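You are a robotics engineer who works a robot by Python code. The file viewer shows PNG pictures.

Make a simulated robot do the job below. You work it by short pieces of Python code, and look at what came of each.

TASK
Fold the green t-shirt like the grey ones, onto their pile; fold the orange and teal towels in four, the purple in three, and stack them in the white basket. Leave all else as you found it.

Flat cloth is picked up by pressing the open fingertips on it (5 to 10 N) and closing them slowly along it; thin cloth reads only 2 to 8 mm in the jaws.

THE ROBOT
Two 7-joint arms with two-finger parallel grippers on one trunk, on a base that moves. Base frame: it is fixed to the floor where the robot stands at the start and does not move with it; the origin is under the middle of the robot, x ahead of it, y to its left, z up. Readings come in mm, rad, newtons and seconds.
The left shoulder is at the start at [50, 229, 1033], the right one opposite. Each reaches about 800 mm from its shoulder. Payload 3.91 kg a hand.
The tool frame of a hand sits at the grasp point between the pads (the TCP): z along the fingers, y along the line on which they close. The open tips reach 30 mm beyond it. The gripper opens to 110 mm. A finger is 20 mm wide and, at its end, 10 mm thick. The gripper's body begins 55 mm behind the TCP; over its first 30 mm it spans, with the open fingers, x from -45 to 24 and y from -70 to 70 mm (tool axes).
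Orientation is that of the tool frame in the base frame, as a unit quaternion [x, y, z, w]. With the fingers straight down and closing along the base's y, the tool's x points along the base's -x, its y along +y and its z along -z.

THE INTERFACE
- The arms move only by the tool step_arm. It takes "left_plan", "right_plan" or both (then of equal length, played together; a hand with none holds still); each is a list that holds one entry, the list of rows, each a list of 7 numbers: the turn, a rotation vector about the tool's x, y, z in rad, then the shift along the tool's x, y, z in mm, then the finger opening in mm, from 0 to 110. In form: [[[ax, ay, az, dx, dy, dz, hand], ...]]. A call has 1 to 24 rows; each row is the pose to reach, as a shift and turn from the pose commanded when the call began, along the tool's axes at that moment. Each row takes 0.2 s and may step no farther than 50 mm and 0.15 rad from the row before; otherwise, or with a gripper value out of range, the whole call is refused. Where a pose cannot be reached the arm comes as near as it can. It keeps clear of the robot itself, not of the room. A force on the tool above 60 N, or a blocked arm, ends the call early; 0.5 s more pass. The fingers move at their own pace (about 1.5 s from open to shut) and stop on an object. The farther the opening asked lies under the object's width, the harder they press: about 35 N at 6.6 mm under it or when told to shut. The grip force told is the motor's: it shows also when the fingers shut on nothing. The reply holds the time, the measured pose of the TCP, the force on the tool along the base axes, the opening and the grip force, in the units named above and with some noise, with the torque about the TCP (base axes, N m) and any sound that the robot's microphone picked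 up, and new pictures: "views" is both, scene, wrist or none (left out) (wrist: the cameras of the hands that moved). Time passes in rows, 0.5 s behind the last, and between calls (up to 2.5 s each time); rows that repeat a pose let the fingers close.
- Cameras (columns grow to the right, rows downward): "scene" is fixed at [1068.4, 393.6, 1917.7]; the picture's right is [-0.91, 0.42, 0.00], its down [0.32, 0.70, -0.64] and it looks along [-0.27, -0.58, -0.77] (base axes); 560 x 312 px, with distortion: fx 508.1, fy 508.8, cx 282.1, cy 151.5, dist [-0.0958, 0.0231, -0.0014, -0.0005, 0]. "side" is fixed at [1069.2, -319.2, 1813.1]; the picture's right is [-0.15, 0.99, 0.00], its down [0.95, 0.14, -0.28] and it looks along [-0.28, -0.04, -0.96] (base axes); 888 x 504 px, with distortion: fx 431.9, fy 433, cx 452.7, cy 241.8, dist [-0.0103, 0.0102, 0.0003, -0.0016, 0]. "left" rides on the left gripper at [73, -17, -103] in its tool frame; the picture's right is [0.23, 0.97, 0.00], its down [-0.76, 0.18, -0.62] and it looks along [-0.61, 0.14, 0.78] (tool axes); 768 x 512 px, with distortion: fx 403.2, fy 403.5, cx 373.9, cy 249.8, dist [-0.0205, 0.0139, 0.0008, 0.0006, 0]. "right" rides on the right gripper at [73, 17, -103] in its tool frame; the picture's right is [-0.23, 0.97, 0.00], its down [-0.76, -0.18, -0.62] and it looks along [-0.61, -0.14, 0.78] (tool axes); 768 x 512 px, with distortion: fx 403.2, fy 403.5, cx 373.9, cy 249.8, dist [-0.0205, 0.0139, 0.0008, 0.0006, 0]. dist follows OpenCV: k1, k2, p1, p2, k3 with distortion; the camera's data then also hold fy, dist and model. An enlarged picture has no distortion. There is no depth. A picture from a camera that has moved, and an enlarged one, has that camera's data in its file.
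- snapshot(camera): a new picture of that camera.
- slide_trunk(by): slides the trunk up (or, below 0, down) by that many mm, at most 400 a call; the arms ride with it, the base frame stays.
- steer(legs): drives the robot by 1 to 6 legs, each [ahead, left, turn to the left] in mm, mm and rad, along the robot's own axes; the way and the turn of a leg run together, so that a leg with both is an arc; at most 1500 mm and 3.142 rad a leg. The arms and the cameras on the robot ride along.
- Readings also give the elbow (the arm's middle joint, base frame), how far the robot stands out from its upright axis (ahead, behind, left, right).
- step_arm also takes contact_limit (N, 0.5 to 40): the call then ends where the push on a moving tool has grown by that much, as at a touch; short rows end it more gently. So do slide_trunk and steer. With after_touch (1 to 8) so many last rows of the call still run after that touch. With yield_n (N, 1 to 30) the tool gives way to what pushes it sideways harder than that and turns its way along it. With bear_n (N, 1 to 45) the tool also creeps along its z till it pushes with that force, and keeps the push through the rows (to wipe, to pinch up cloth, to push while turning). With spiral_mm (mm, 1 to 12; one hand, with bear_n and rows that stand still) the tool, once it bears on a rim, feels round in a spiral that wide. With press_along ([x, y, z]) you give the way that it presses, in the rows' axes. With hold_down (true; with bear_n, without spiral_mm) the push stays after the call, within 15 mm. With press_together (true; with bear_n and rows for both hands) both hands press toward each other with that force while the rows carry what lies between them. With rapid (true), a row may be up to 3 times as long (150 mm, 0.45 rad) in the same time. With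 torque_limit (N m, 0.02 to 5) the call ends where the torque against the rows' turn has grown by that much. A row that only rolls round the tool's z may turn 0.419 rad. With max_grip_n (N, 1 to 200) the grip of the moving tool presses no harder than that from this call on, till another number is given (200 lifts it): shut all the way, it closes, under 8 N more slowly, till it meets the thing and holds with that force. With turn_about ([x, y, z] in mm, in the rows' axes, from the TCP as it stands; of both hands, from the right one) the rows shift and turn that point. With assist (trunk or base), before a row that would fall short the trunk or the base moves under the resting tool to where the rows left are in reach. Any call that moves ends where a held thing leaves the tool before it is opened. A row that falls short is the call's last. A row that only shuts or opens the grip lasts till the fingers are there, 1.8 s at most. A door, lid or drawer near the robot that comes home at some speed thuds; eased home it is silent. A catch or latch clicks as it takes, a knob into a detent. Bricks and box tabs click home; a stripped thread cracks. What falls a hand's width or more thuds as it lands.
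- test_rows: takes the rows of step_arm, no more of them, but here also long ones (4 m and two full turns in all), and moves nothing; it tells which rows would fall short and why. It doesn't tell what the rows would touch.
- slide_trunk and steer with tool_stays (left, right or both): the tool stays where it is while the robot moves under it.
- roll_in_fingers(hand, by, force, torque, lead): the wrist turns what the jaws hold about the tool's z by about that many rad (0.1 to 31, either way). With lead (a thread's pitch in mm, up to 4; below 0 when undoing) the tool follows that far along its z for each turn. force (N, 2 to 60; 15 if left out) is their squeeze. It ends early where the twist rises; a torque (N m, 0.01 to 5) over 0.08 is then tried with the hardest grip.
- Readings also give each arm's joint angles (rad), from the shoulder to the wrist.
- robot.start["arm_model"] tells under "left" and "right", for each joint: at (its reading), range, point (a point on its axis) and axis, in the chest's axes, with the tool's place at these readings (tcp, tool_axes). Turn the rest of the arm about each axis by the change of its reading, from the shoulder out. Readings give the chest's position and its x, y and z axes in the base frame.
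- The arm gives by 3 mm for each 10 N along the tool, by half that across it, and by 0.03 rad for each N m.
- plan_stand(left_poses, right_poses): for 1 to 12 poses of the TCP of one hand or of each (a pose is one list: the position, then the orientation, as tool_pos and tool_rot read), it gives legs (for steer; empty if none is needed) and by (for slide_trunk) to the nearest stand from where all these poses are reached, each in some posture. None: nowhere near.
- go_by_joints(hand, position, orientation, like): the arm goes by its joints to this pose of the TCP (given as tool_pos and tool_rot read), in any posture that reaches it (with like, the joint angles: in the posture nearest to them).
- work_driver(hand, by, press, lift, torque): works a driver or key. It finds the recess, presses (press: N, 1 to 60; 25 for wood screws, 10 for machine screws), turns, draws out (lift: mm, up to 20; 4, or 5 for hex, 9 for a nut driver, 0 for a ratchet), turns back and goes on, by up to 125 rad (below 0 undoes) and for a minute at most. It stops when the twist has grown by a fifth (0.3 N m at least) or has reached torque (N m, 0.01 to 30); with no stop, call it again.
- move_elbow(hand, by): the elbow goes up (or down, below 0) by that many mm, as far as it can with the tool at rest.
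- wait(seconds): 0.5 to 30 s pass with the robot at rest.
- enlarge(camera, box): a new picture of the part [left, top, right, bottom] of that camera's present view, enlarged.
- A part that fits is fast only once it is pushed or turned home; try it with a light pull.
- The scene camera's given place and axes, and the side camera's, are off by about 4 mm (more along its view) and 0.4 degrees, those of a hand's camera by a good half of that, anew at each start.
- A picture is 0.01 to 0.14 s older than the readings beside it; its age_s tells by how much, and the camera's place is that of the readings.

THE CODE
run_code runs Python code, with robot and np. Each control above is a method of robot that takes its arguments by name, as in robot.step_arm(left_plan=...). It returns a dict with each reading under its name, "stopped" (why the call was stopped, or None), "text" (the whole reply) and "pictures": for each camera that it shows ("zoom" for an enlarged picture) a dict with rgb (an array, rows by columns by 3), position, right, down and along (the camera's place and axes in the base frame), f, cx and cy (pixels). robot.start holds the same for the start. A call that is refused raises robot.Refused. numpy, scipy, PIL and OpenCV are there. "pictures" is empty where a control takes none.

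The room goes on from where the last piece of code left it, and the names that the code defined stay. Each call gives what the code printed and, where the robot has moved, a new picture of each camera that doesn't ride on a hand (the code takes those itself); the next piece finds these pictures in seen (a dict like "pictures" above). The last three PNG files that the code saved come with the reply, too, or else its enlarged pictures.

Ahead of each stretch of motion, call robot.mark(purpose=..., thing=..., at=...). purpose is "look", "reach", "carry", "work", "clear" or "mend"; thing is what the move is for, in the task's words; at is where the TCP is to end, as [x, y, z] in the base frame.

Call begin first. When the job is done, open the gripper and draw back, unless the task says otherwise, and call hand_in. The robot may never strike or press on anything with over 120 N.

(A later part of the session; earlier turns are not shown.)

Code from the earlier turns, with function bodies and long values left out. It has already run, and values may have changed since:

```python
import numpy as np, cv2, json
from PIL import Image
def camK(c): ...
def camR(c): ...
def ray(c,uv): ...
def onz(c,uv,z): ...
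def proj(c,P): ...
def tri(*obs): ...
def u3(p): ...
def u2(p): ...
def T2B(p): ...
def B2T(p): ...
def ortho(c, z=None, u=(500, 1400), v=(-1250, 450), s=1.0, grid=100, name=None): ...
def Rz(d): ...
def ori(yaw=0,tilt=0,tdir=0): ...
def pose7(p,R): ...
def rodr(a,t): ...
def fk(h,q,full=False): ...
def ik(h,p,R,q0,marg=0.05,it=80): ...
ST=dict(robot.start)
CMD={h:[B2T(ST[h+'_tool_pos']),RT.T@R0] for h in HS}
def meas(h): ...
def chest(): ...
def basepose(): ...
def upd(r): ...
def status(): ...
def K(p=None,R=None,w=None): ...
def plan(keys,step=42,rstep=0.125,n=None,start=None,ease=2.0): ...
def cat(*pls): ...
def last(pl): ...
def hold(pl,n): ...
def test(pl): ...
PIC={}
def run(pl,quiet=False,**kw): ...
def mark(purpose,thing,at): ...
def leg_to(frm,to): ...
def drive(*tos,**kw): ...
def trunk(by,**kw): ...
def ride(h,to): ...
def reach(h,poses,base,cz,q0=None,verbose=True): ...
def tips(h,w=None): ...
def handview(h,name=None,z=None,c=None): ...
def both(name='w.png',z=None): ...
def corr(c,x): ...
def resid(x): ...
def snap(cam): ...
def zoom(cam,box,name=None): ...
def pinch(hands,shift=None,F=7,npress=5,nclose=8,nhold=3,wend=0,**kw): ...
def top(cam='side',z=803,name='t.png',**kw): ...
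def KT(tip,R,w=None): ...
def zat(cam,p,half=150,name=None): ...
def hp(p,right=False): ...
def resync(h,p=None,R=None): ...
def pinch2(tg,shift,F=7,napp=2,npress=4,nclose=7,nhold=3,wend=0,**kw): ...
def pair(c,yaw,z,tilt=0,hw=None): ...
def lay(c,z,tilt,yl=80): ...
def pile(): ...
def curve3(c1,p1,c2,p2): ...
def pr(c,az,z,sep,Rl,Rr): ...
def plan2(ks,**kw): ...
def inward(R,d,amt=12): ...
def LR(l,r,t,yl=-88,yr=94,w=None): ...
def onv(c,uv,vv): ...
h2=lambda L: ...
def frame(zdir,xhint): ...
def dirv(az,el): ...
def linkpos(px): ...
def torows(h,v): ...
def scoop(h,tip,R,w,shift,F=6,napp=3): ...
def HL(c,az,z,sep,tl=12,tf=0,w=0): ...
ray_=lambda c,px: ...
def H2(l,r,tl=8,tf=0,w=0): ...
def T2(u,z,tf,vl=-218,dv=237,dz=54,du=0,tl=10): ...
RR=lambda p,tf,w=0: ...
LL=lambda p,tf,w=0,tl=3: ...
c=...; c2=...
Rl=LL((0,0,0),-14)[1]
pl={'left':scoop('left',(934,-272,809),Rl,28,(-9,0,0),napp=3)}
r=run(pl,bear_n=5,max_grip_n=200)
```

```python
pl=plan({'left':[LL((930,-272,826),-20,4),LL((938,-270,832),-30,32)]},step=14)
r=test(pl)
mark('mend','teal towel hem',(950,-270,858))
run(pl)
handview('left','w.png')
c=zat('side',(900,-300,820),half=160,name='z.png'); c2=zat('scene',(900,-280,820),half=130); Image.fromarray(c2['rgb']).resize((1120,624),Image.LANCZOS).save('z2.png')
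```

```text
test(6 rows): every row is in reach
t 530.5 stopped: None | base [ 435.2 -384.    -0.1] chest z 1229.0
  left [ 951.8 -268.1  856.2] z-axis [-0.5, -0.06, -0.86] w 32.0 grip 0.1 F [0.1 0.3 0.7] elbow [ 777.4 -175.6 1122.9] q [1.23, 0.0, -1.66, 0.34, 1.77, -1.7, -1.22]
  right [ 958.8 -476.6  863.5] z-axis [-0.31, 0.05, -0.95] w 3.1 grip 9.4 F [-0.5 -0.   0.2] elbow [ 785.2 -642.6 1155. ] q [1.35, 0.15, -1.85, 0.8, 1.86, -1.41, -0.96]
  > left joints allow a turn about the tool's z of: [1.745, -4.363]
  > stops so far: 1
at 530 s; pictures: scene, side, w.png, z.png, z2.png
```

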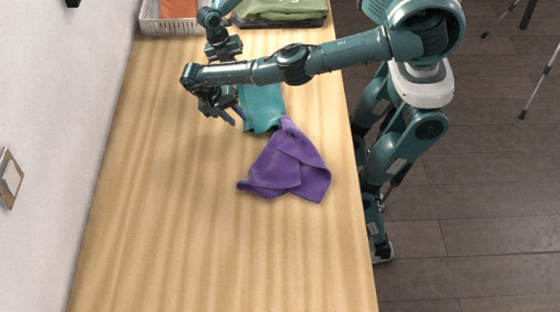

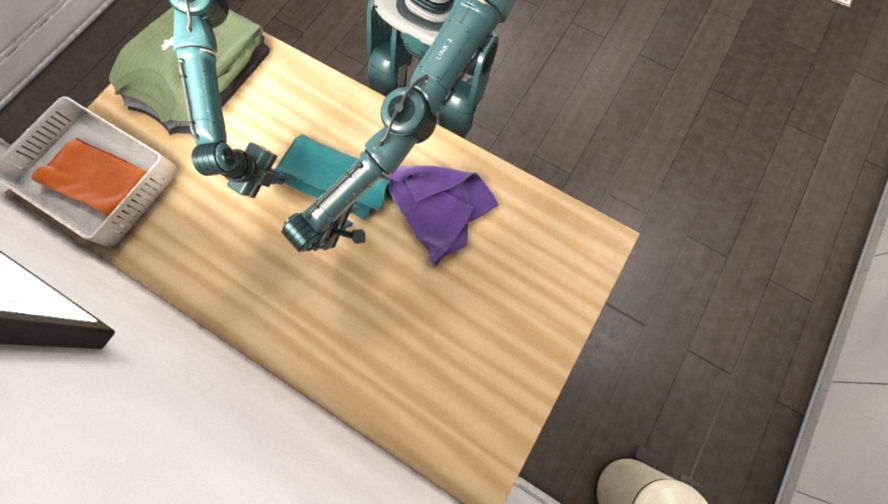

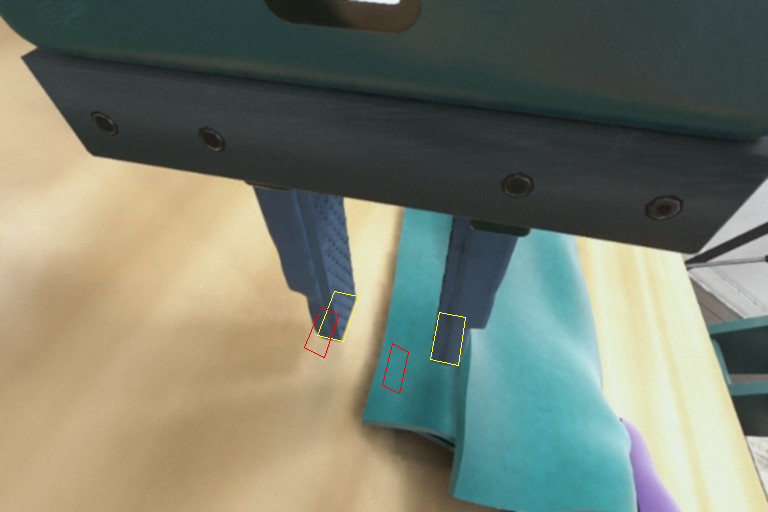

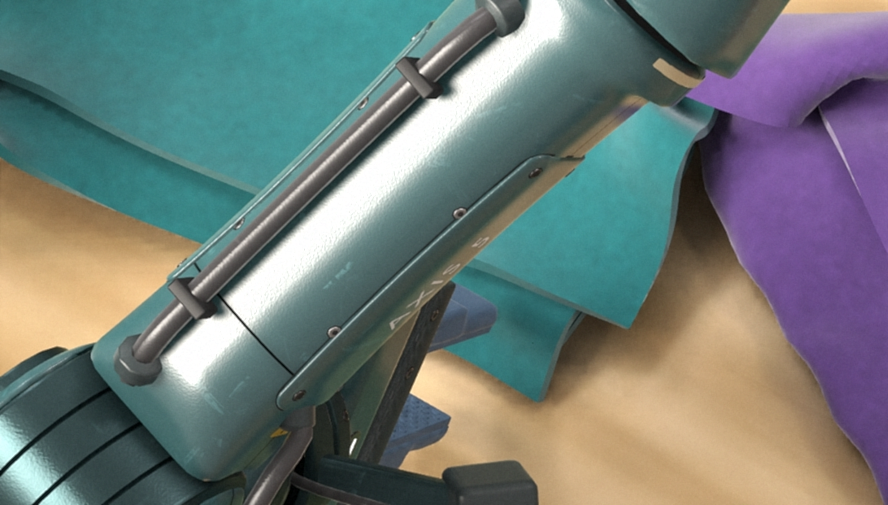

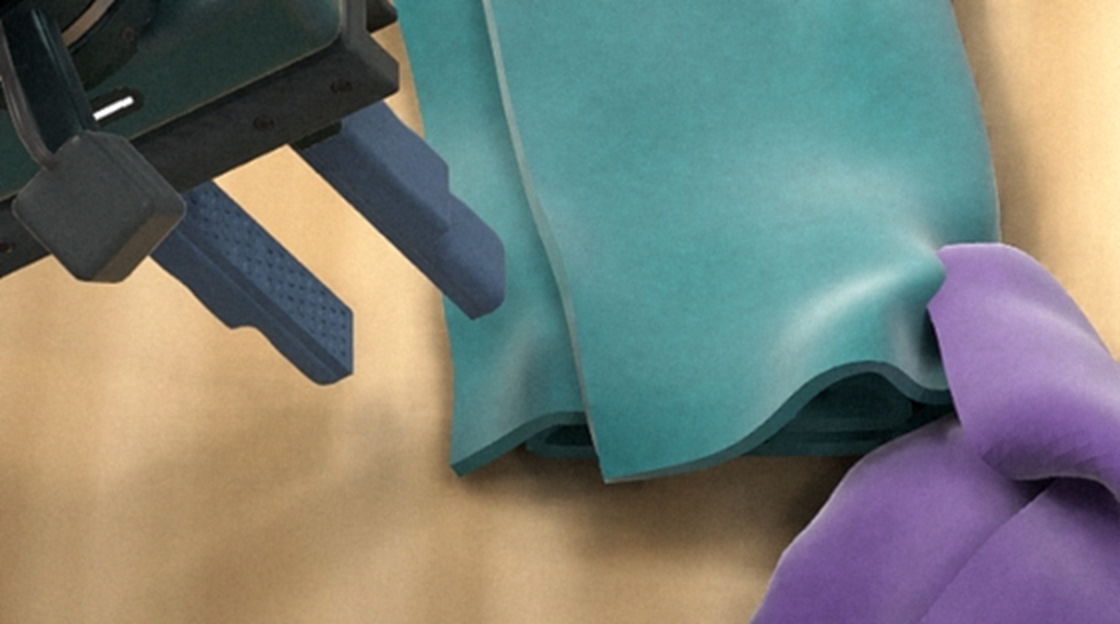

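```python
P,e=tri((PIC['left'],hp((363,420))),(c2,(453/2,467/2)),(c,(540,398))); print(B2T(P),e)
curve3(PIC['left'],[hp((376,375)),hp((388,330)),hp((396,270)),hp((402,220))],c2,[(453/2,467/2),(453/2,390/2),(446/2,310/2),(428/2,170/2),(410/2,70/2),(397/2,0)])
print(tips('left').mean(1))
```

```text
[ 925.4 -245.   804. ] [2.2, 1.0, 1.2]
(391, 136) [ 925.4 -263.9  800.4] [0.1, 0.1]
(379, 181) [ 926.6 -285.3  802.7] [0.0, 0.0]
(371, 241) [ 930.1 -321.7  799.6] [0.0, 0.0]
(365, 291) [ 934.6 -359.5  797.2] [0.0, 0.0]
[[ 918.6 -269.8  841. ]
 [ 954.8 -269.7  819.7]]
at 530 s; pictures: none, as the robot has not moved
```

```python
p1=plan({'left':[LL((942,-272,826),-8,32),LL((941,-272,808),2,32)],'right':[RR((950,-475,842),-14),RR((948,-475,852),-10)]},step=16)
mark('mend','teal towel hem',(970,-272,836))
run(p1,quiet=True)
p,R=CMD['left']
pl={'left':[(p,R,32)]*3+[(p+np.array([30*k/6,0,0]),R,32) for k in range(1,7)]}
r=run(pl,bear_n=4)
both('w.png')
c=zat('side',(900,-380,820),half=240,name='z.png'); c2=zat('scene',(900,-280,820),half=130); Image.fromarray(c2['rgb']).resize((1120,624),Image.LANCZOS).save('z2.png')
```

```text
t 534.4 stopped: None | base [ 435.  -384.4   -0.1] chest z 1228.8
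  left [ 969.9 -271.1  835. ] z-axis [0.03, -0.06, -1.0] w 32.1 grip 1.0 F [-1.2  0.   3.6] elbow [ 768.5  -63.4 1136.9] q [1.27, 0.37, -1.75, 1.16, 1.44, -1.14, -0.73]
  right [ 953.  -476.9  881.5] z-axis [-0.17, 0.05, -0.98] w 3.1 grip 9.4 F [-0.4  0.2  0.1] elbow [ 784.4 -679.6 1180.9] q [1.44, 0.27, -1.9, 1.1, 1.79, -1.26, -0.78]
  > left joints allow a turn about the tool's z of: [2.269, -3.665]
  > stops so far: 1
at 534 s; pictures: scene, side, w.png, z.png, z2.png
```

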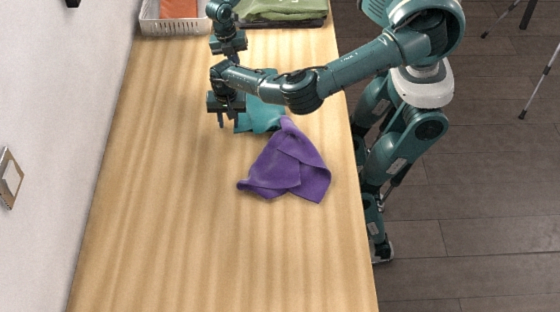

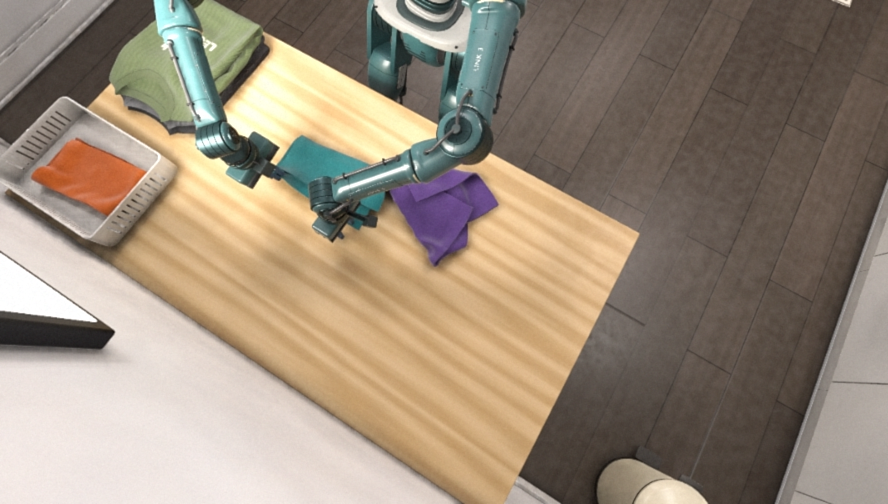

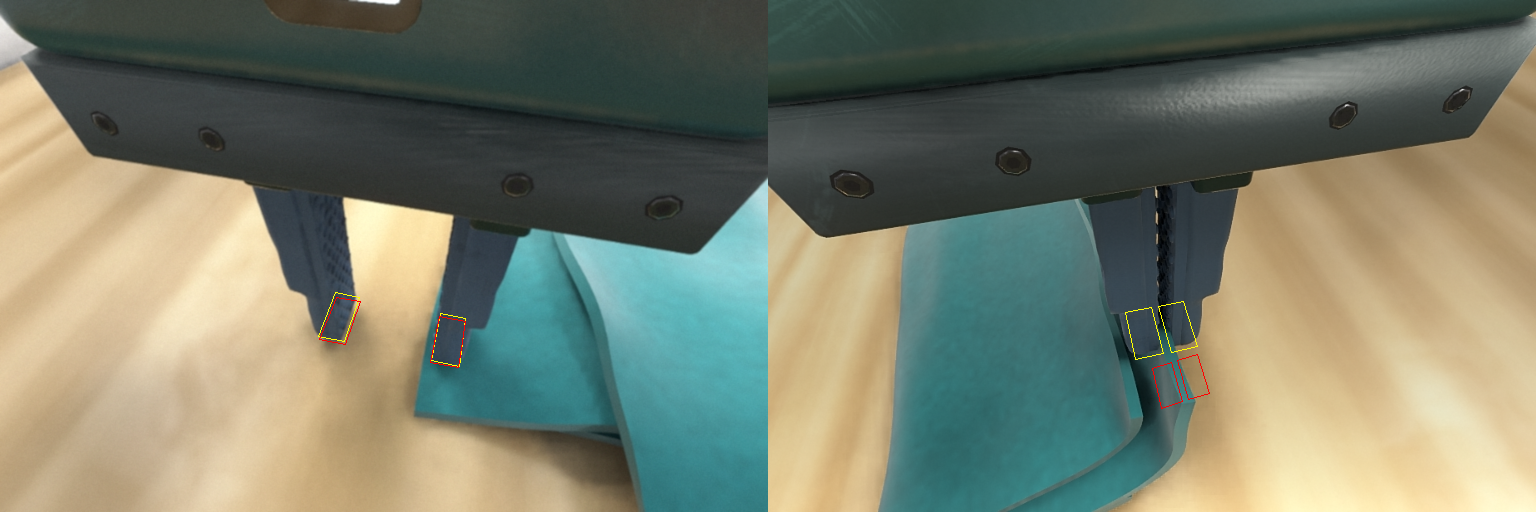

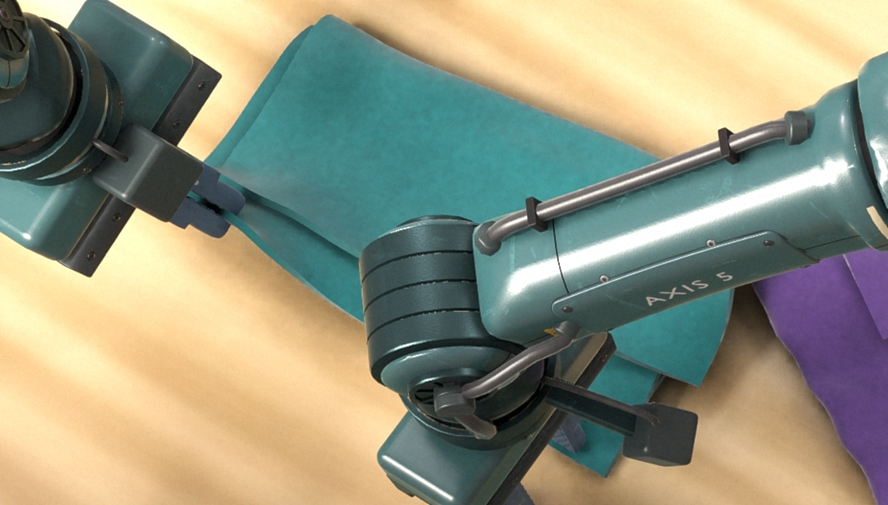

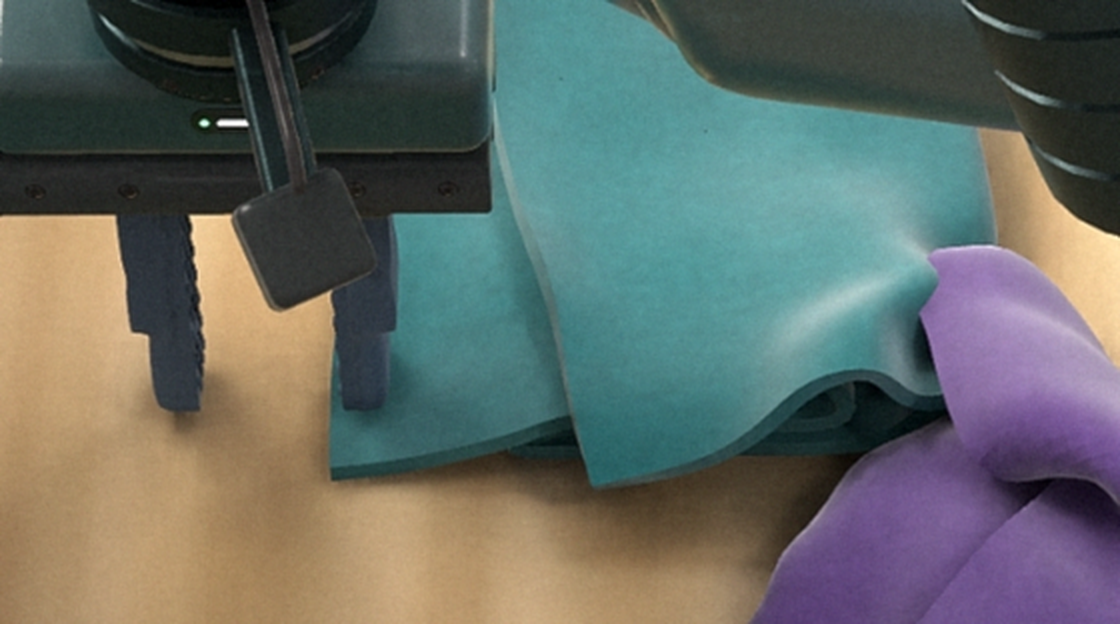

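```python
p1=plan({'left':[LL((966,-271,818),0,32),LL((951,-271,820),-5,32)]},step=14,ease=1)
Rl=LL((0,0,0),-5)[1]
mark('mend','teal towel hem',(945,-271,835))
run(p1,quiet=True)
pl={'left':scoop('left',(950,-271,806),Rl,32,(-7,0,0),napp=2)}
r=run(pl,bear_n=6,max_grip_n=200)
both('w.png')
```

```text
t 538.2 stopped: None | base [ 434.9 -384.5   -0.1] chest z 1228.8
  left [ 947.7 -270.9  835.9] z-axis [-0.09, -0.06, -0.99] w 6.1 grip 11.7 F [ 1.9 -0.6  7. ] elbow [ 766.7  -61.9 1133.1] q [1.25, 0.37, -1.72, 1.16, 1.5, -1.23, -0.75]
  right [ 952.8 -477.   881.6] z-axis [-0.17, 0.05, -0.98] w 3.1 grip 10.2 F [-0.4 -0.1  0.1] elbow [ 784.4 -679.6 1180.9] q [1.43, 0.27, -1.9, 1.1, 1.79, -1.26, -0.78]
  > left joints allow a turn about the tool's z of: [2.094, -3.665]
  > stops so far: 1
at 538 s; pictures: scene, side, w.png
```

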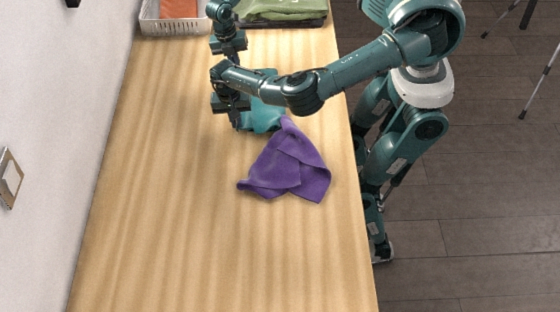

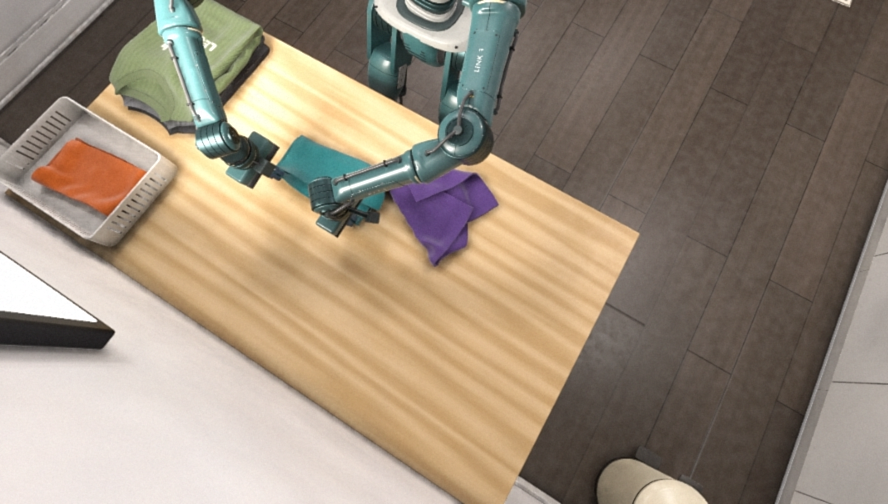

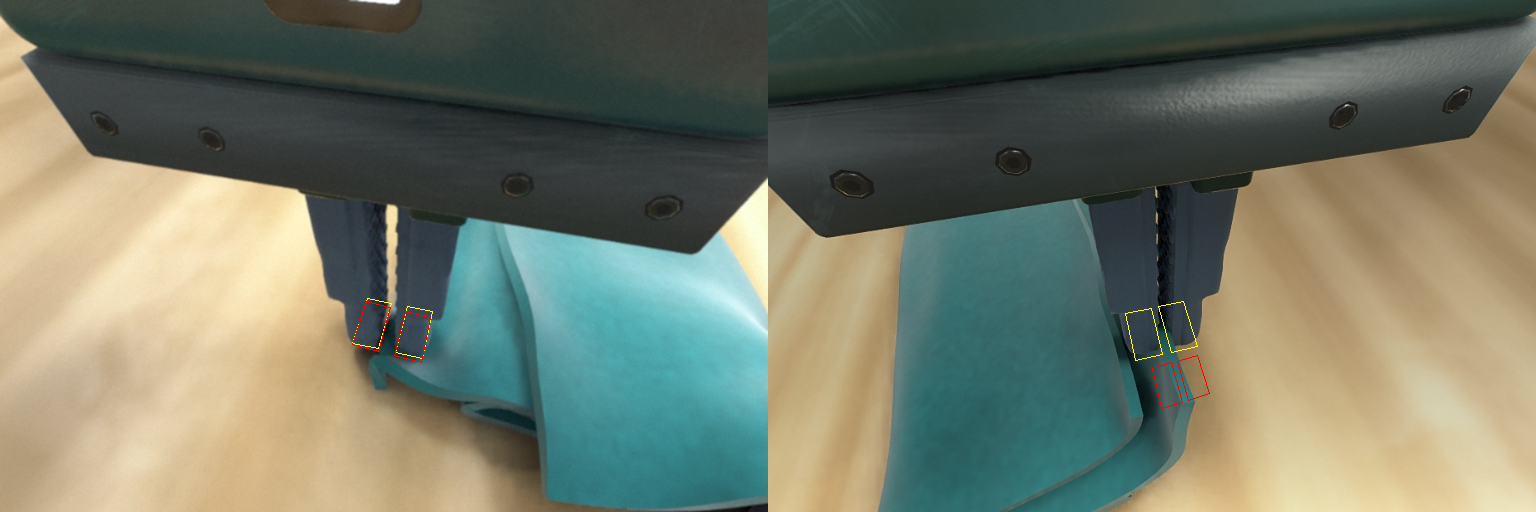

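```python
pl=plan2([H2((962,-271,835),(985,-475,856),tl=3,tf=-3),H2((1020,-272,868),(1048,-475,878),tl=3,tf=8),H2((1076,-273,878),(1108,-474,882),tl=3,tf=22)],step=22)
r=test(pl)
if 'every row' in r['text']:
    mark('mend','teal towel',(1080,-375,908))
    run(pl,max_grip_n=200)
    both('w.png')
    c=zat('side',(940,-380,820),half=300,name='z.png'); c2=zat('scene',(940,-330,820),half=220); Image.fromarray(c2['rgb']).resize((1120,624),Image.LANCZOS).save('z2.png')
```

```text
test(9 rows): every row is in reach
t 540.3 stopped: None | base [ 435.2 -384.1   -0.1] chest z 1228.5
  left [1063.9 -269.4  902.5] z-axis [0.37, -0.05, -0.93] w 2.7 grip 35.1 F [ 0.1  0.  -0.1] elbow [ 777.4  -69.6 1164.9] q [1.37, 0.35, -1.73, 1.11, 1.22, -0.99, -0.67]
  right [1096.6 -476.1  910.6] z-axis [0.38, 0.05, -0.93] w 3.1 grip 9.6 F [-0.5 -0.1  0.1] elbow [ 790.7 -645.6 1186. ] q [1.45, 0.16, -1.92, 0.84, 1.48, -0.9, -0.78]
  > left joints allow a turn about the tool's z of: [2.269, -3.84]
  > right joints allow a turn about the tool's z of: [3.84, -2.094]
  > stops so far: 1
at 541 s; pictures: scene, side, w.png, z.png, z2.png
```

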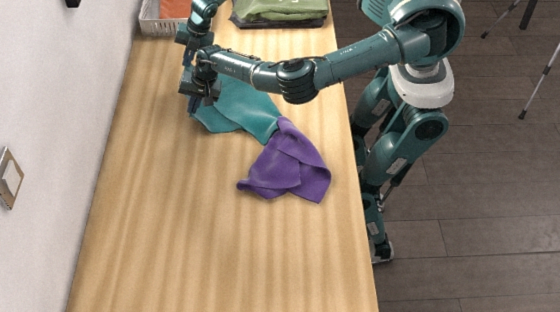

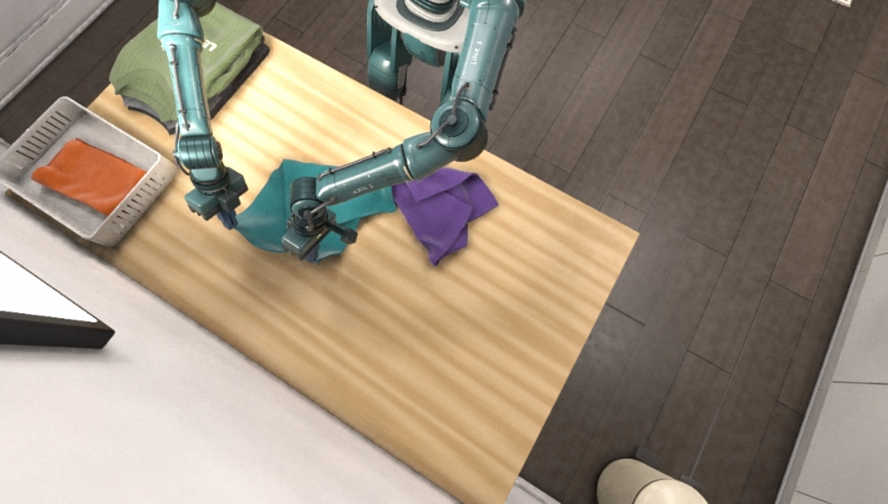

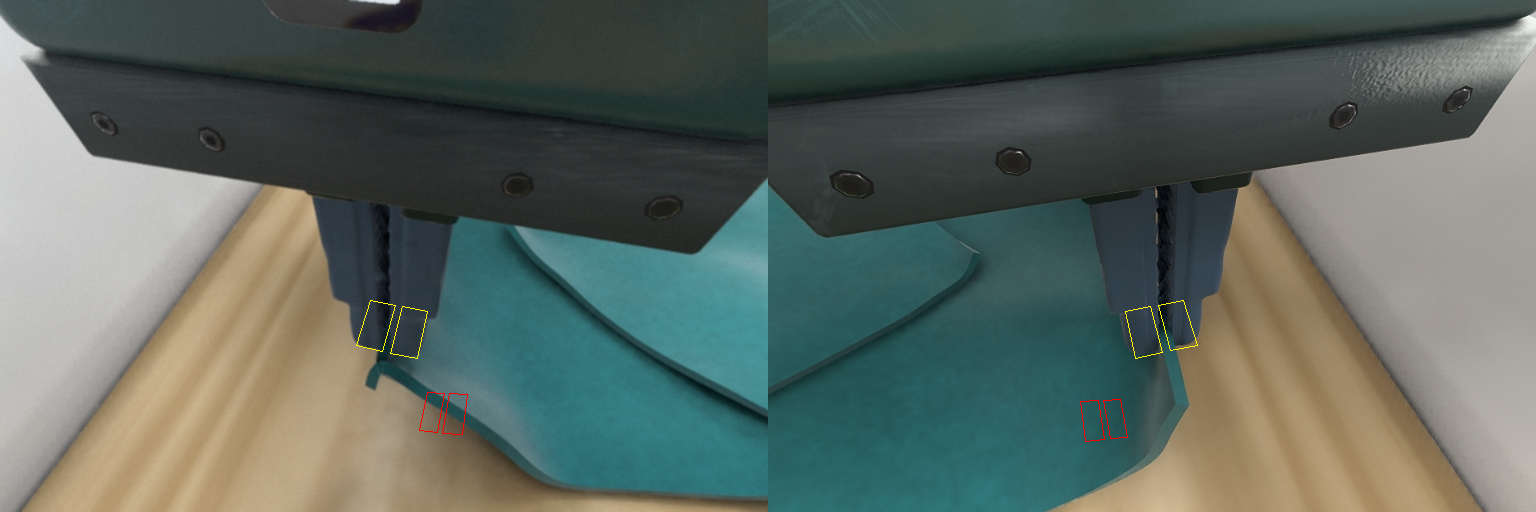

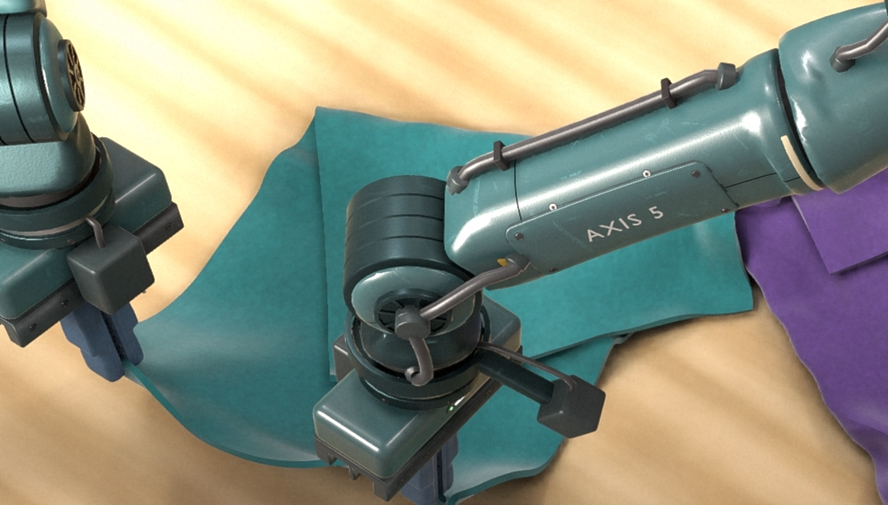

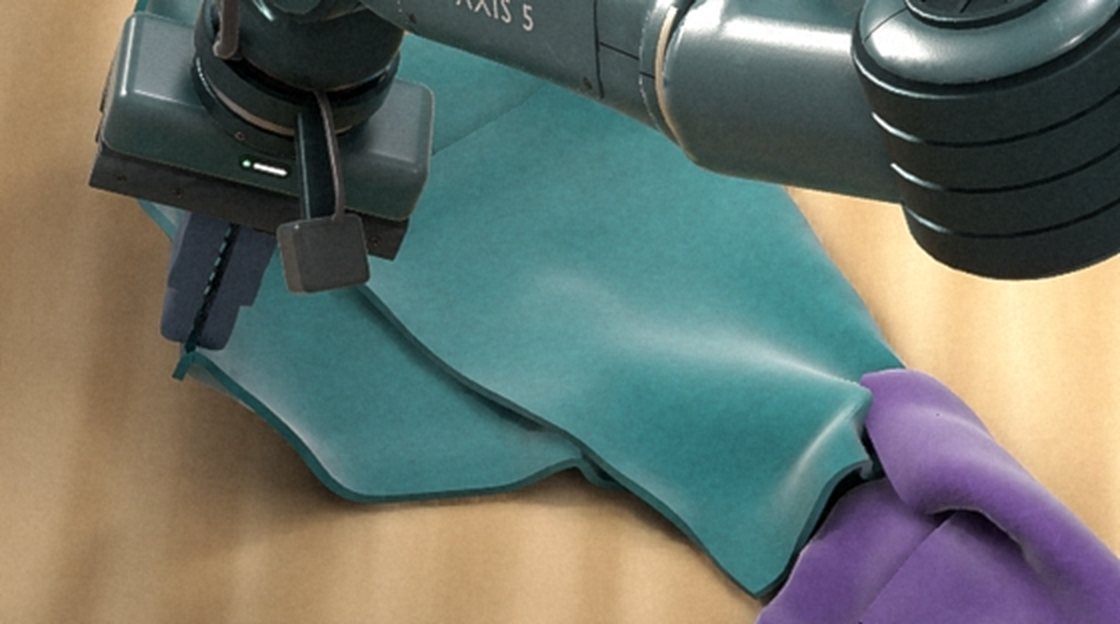

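```python
a=ortho(c,z=812,u=(740,1160),v=(-580,-140),s=1.7,grid=50)
c3=zat('scene',(940,-380,820),half=330)
b=ortho(c3,z=812,u=(740,1160),v=(-580,-140),s=1.7,grid=50)
Image.fromarray(np.hstack([a,b])).save('t.png')
a=ortho(PIC['left'],z=812,u=(740,1160),v=(-580,-140),s=1.7,grid=50)
b=ortho(PIC['right'],z=812,u=(740,1160),v=(-580,-140),s=1.7,grid=50)
Image.fromarray(np.hstack([a,b])).save('t2.png')
```

```text
at 541 s; pictures: t.png, t2.png
```

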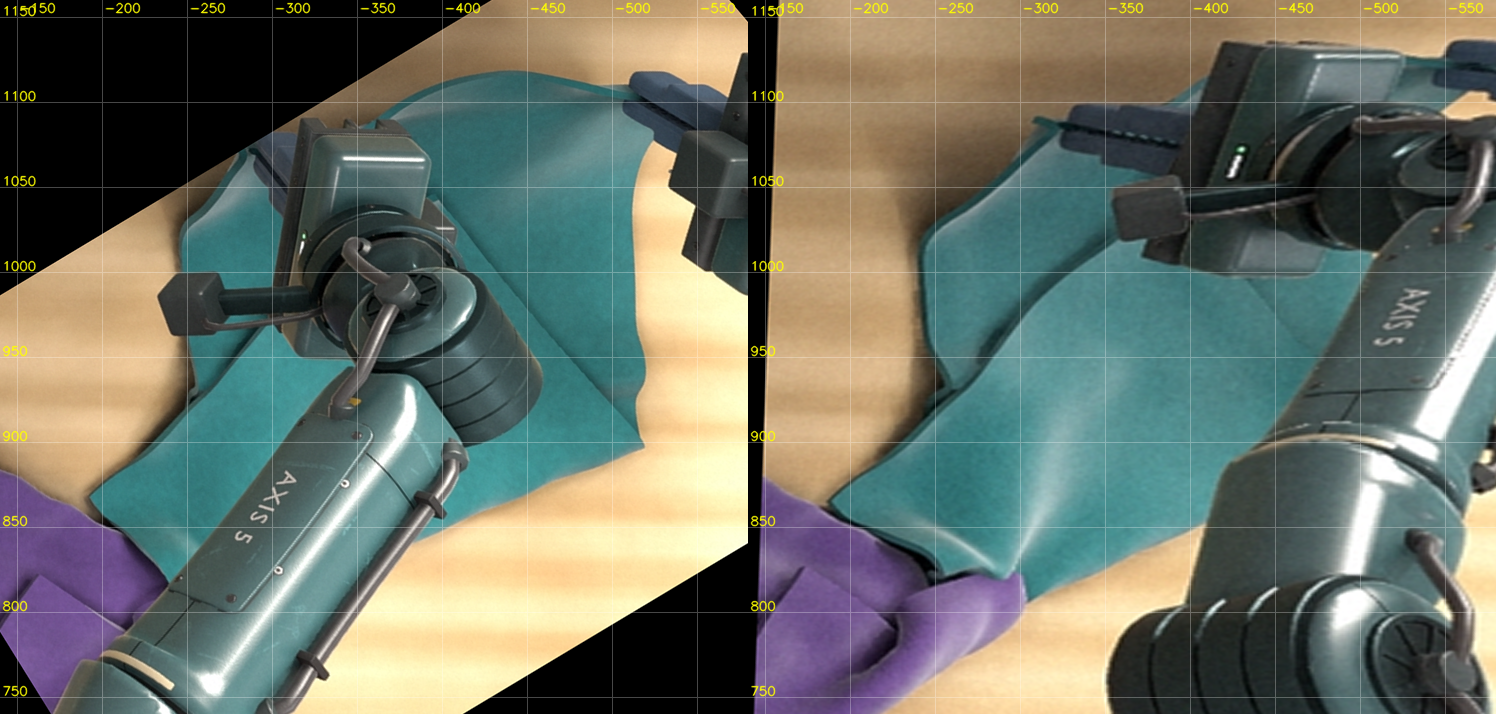

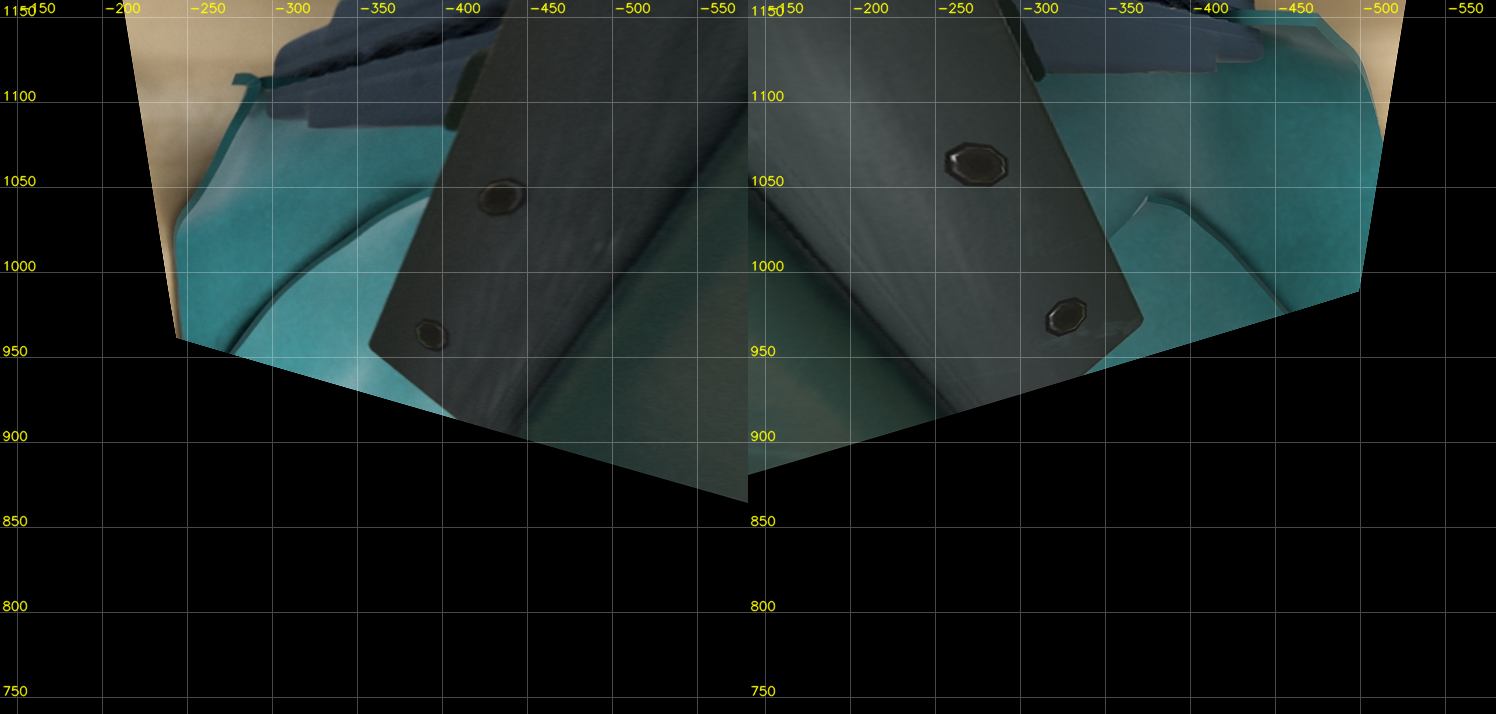

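```python
print([l for l in ST['text'].split('\n') if l.startswith('trunk')])
for uu,tf in ((670,0),(680,15),(690,30),(700,45)):
    ks=[H2((1030,-272,985),(1045,-475,1000),tl=3,tf=18),H2((900,-268,1120),(905,-471,1135),tl=3,tf=(18+tf)/2),H2((uu,-262,1240),(uu,-465,1250),tl=3,tf=tf)]
    pl=plan2(ks,step=40); print(uu,tf); test(pl)
```

```text
['trunk travel left (down, up): [-449.0, 54.0]']
670 0
test(17 rows): every row is in reach
680 15
test(17 rows): every row is in reach
690 30
test(17 rows): right hand would fall short: row 17 (row 17: the arm would meet the robot's body; short by 6.0 mm and 0.0 rad; the last pose is in reach with the trunk moved by 50.0 mm; with assist the robot looks for a place from which the rows are in reach)
700 45
test(17 rows): left hand would fall short: row 15, 16, 17 (row 15: joint 4 at its end (1 is at the shoulder); short by 39.0 mm and 0.035 rad; the last pose is in reach with the trunk moved by -50.0 mm; with assist the robot looks for a place from which the rows are in reach)
right hand would fall short: row 16, 17 (row 16: the arm would meet the robot's body; short by 4.0 mm and 0.0 rad; the last pose is in reach with the trunk moved by -250.0 mm; with assist the robot looks for a place from which the rows are in reach)
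at 541 s; pictures: scene, side
```

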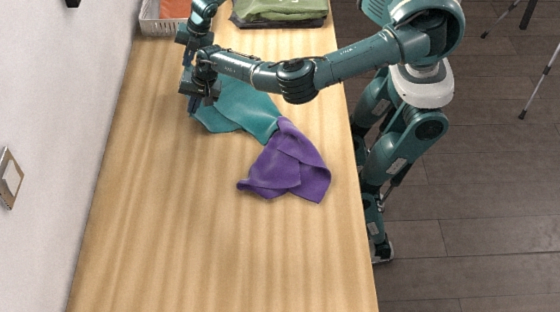

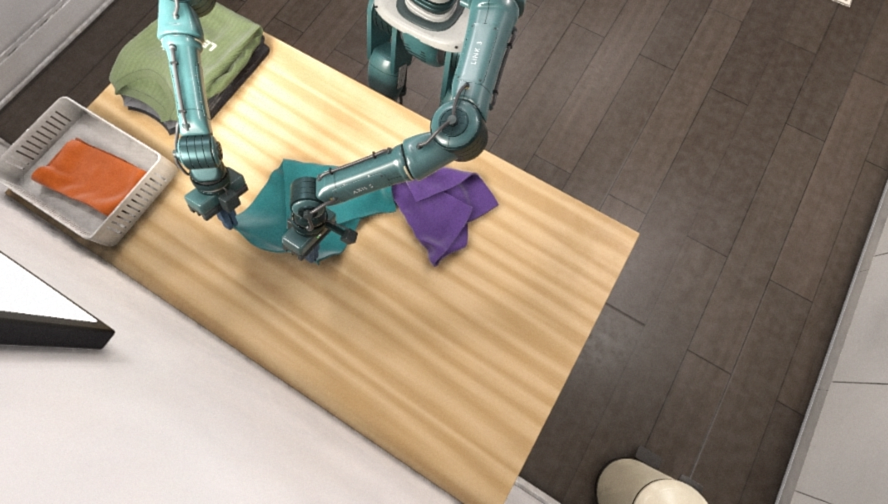

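```python
ks=[H2((1030,-272,985),(1045,-475,1000),tl=3,tf=18),H2((900,-270,1135),(905,-473,1148),tl=3,tf=10),H2((770,-268,1225),(772,-471,1236),tl=3,tf=4),H2((675,-266,1246),(675,-469,1255),tl=3,tf=2)]
pl=plan2(ks,step=34,ease=3)
r=test(pl)
if 'every row' in r['text']:
    mark('mend','teal towel',(675,-368,1280))
    run(pl,max_grip_n=200)
    c=zat('side',(720,-330,950),half=330,name='z.png'); c2=zat('scene',(720,-330,950),half=400); Image.fromarray(c2['rgb']).resize((1120,624),Image.LANCZOS).save('z2.png')
    both('w.png')
```

```text
test(21 rows): every row is in reach
t 545.2 stopped: None | base [ 435.3 -384.2   -0.1] chest z 1228.8
  left [ 676.  -263.8 1277.9] z-axis [0.03, -0.05, -1.0] w 2.7 grip 35.2 F [0.2 0.1 0.1] elbow [ 687.8   31.5 1373. ] q [2.17, 0.71, -1.22, 2.18, 2.36, -1.79, 0.1]
  right [ 671.7 -467.5 1283.4] z-axis [0.04, 0.05, -1.0] w 3.1 grip 9.9 F [-0.1  0.1 -0.1] elbow [ 659.1 -774.1 1429. ] q [2.42, 0.61, -1.47, 2.12, 2.43, -1.62, 0.03]
  > left joints allow a turn about the tool's z of: [3.316, -3.316]
  > right joints allow a turn about the tool's z of: [3.316, -3.316]
  > stops so far: 1
at 546 s; pictures: scene, side, z.png, z2.png, w.png
```

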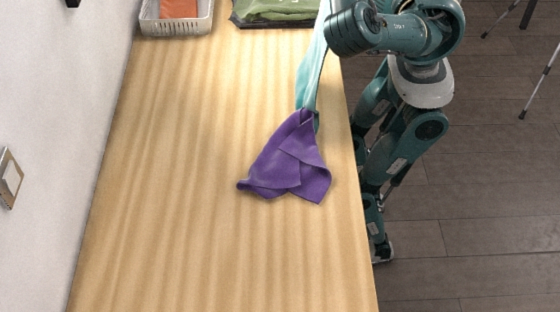

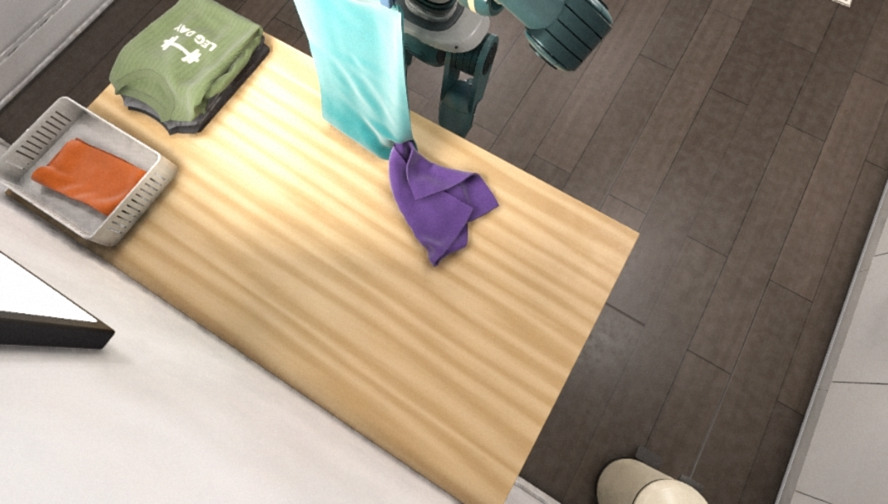

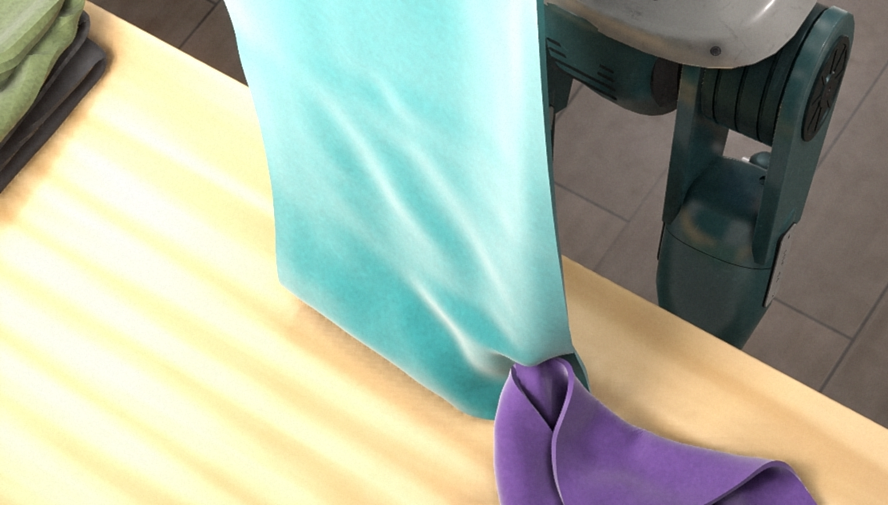

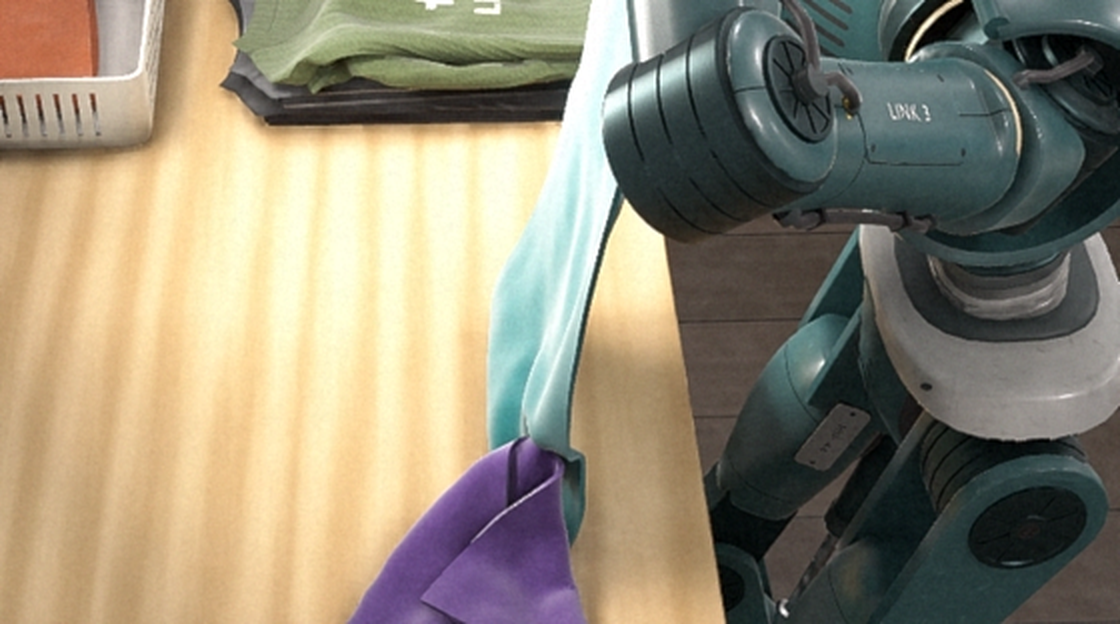

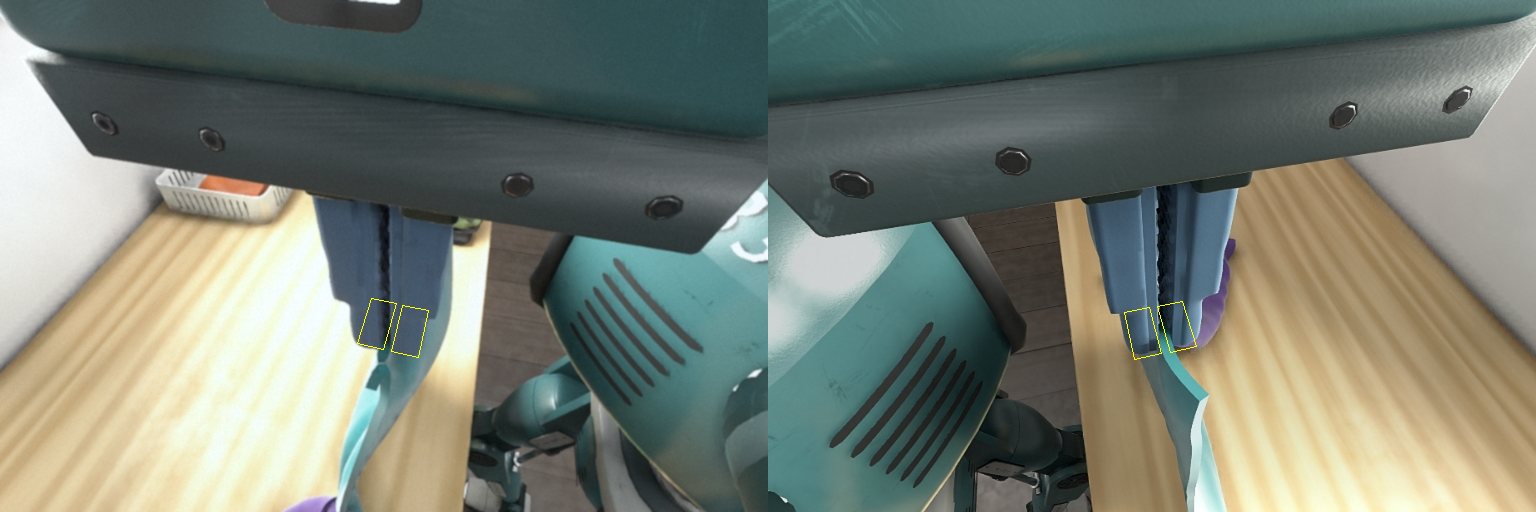

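```python
c=zat('side',(700,-350,860),half=260,name='z.png'); c2=zat('scene',(700,-330,860),half=260); Image.fromarray(c2['rgb']).resize((1120,624),Image.LANCZOS).save('z2.png')
```

```text
at 546 s; pictures: z.png, z2.png
```

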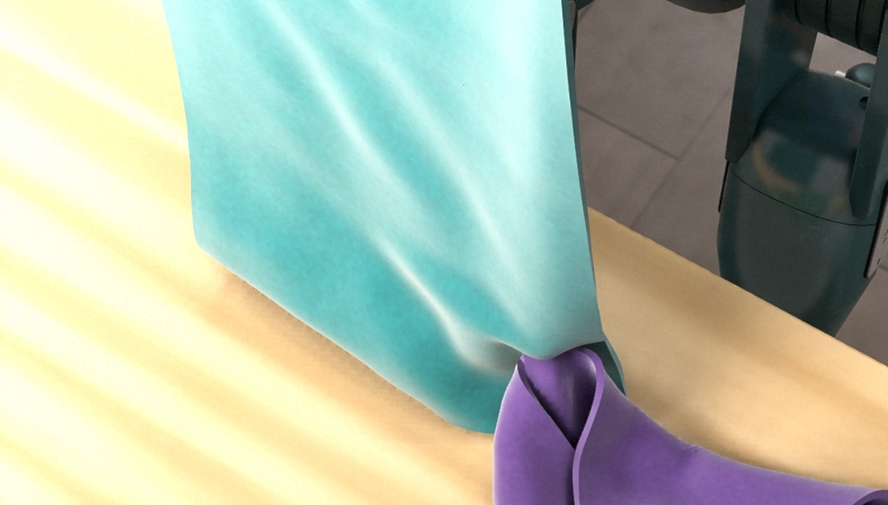

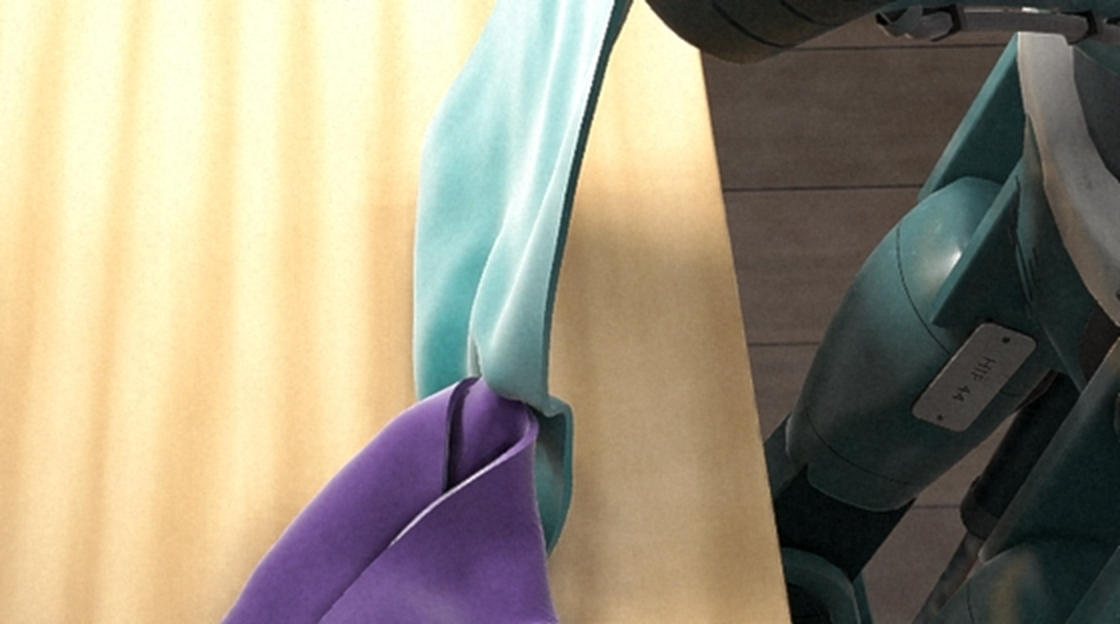

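```python
curve3(c,[(197,243),(300,312),(400,385),(470,428)],c2,[(465/2,65/2),(430/2,125/2),(417/2,200/2),(414/2,300/2),(417/2,400/2)])
for px in [(197,243),(300,312),(400,385),(470,428)]: print(B2T(onz(c,px,805)))
print('link',B2T(tri((c,(528,353)),(c2,(483/2,378/2)))[0]))
print('left edge',B2T(tri((c,(601,340)),(c2,(552/2,400/2)))[0]))
im=handview('right','w.png')
```

```text
(197, 243) [ 753.  -493.5  823.9] [0.1, 0.1]
(300, 312) [ 762.5 -411.4  833.1] [0.1, 0.1]
(400, 385) [ 765.6 -344.6  816.9] [0.1, 0.1]
(470, 428) [ 772.4 -286.5  845.3] [5.3, 5.3]
[ 746.2 -505.1  805. ]
[ 752.5 -426.7  805. ]
[ 761.6 -350.1  805. ]
[ 763.6 -300.3  805. ]
link [ 739.9 -263.7  886.5]
left edge [ 715.4 -231.5  900.4]
at 546 s; pictures: w.png
```

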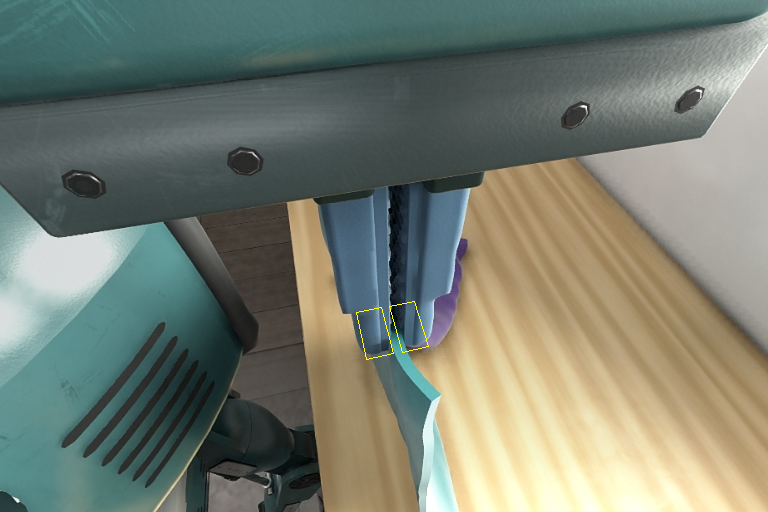

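```python
pl=plan2([H2((665,-268,1268),(665,-471,1277),tl=3,tf=2)],step=20,ease=1)
r=test(pl)
if 'every row' in r['text']:
    mark('mend','teal towel',(560,-370,1300))
    run(pl,quiet=True)
    drive((330,-385,0))
    c=zat('side',(680,-300,860),half=330,name='z.png'); c2=zat('scene',(680,-280,860),half=330); Image.fromarray(c2['rgb']).resize((1120,624),Image.LANCZOS).save('z2.png')
```

```text
test(3 rows): every row is in reach
t 549.0 stopped: None | base [ 332.7 -384.4    0.1] chest z 1228.7
  left [ 561.1 -266.1 1297.5] z-axis [0.03, -0.05, -1.0] w 2.7 grip 34.9 F [ 0.1  0.1 -0.2] elbow [ 579.6   25.7 1384.9] q [2.21, 0.68, -1.19, 2.14, 2.42, -1.82, 0.13]
  right [ 562.5 -472.  1307.2] z-axis [0.03, 0.05, -1.0] w 3.1 grip 9.2 F [-0.2  0.3 -0.3] elbow [ 552.4 -775.1 1432. ] q [2.44, 0.61, -1.43, 2.07, 2.48, -1.68, 0.01]
  > stops so far: 1
at 550 s; pictures: scene, side, z.png, z2.png
```

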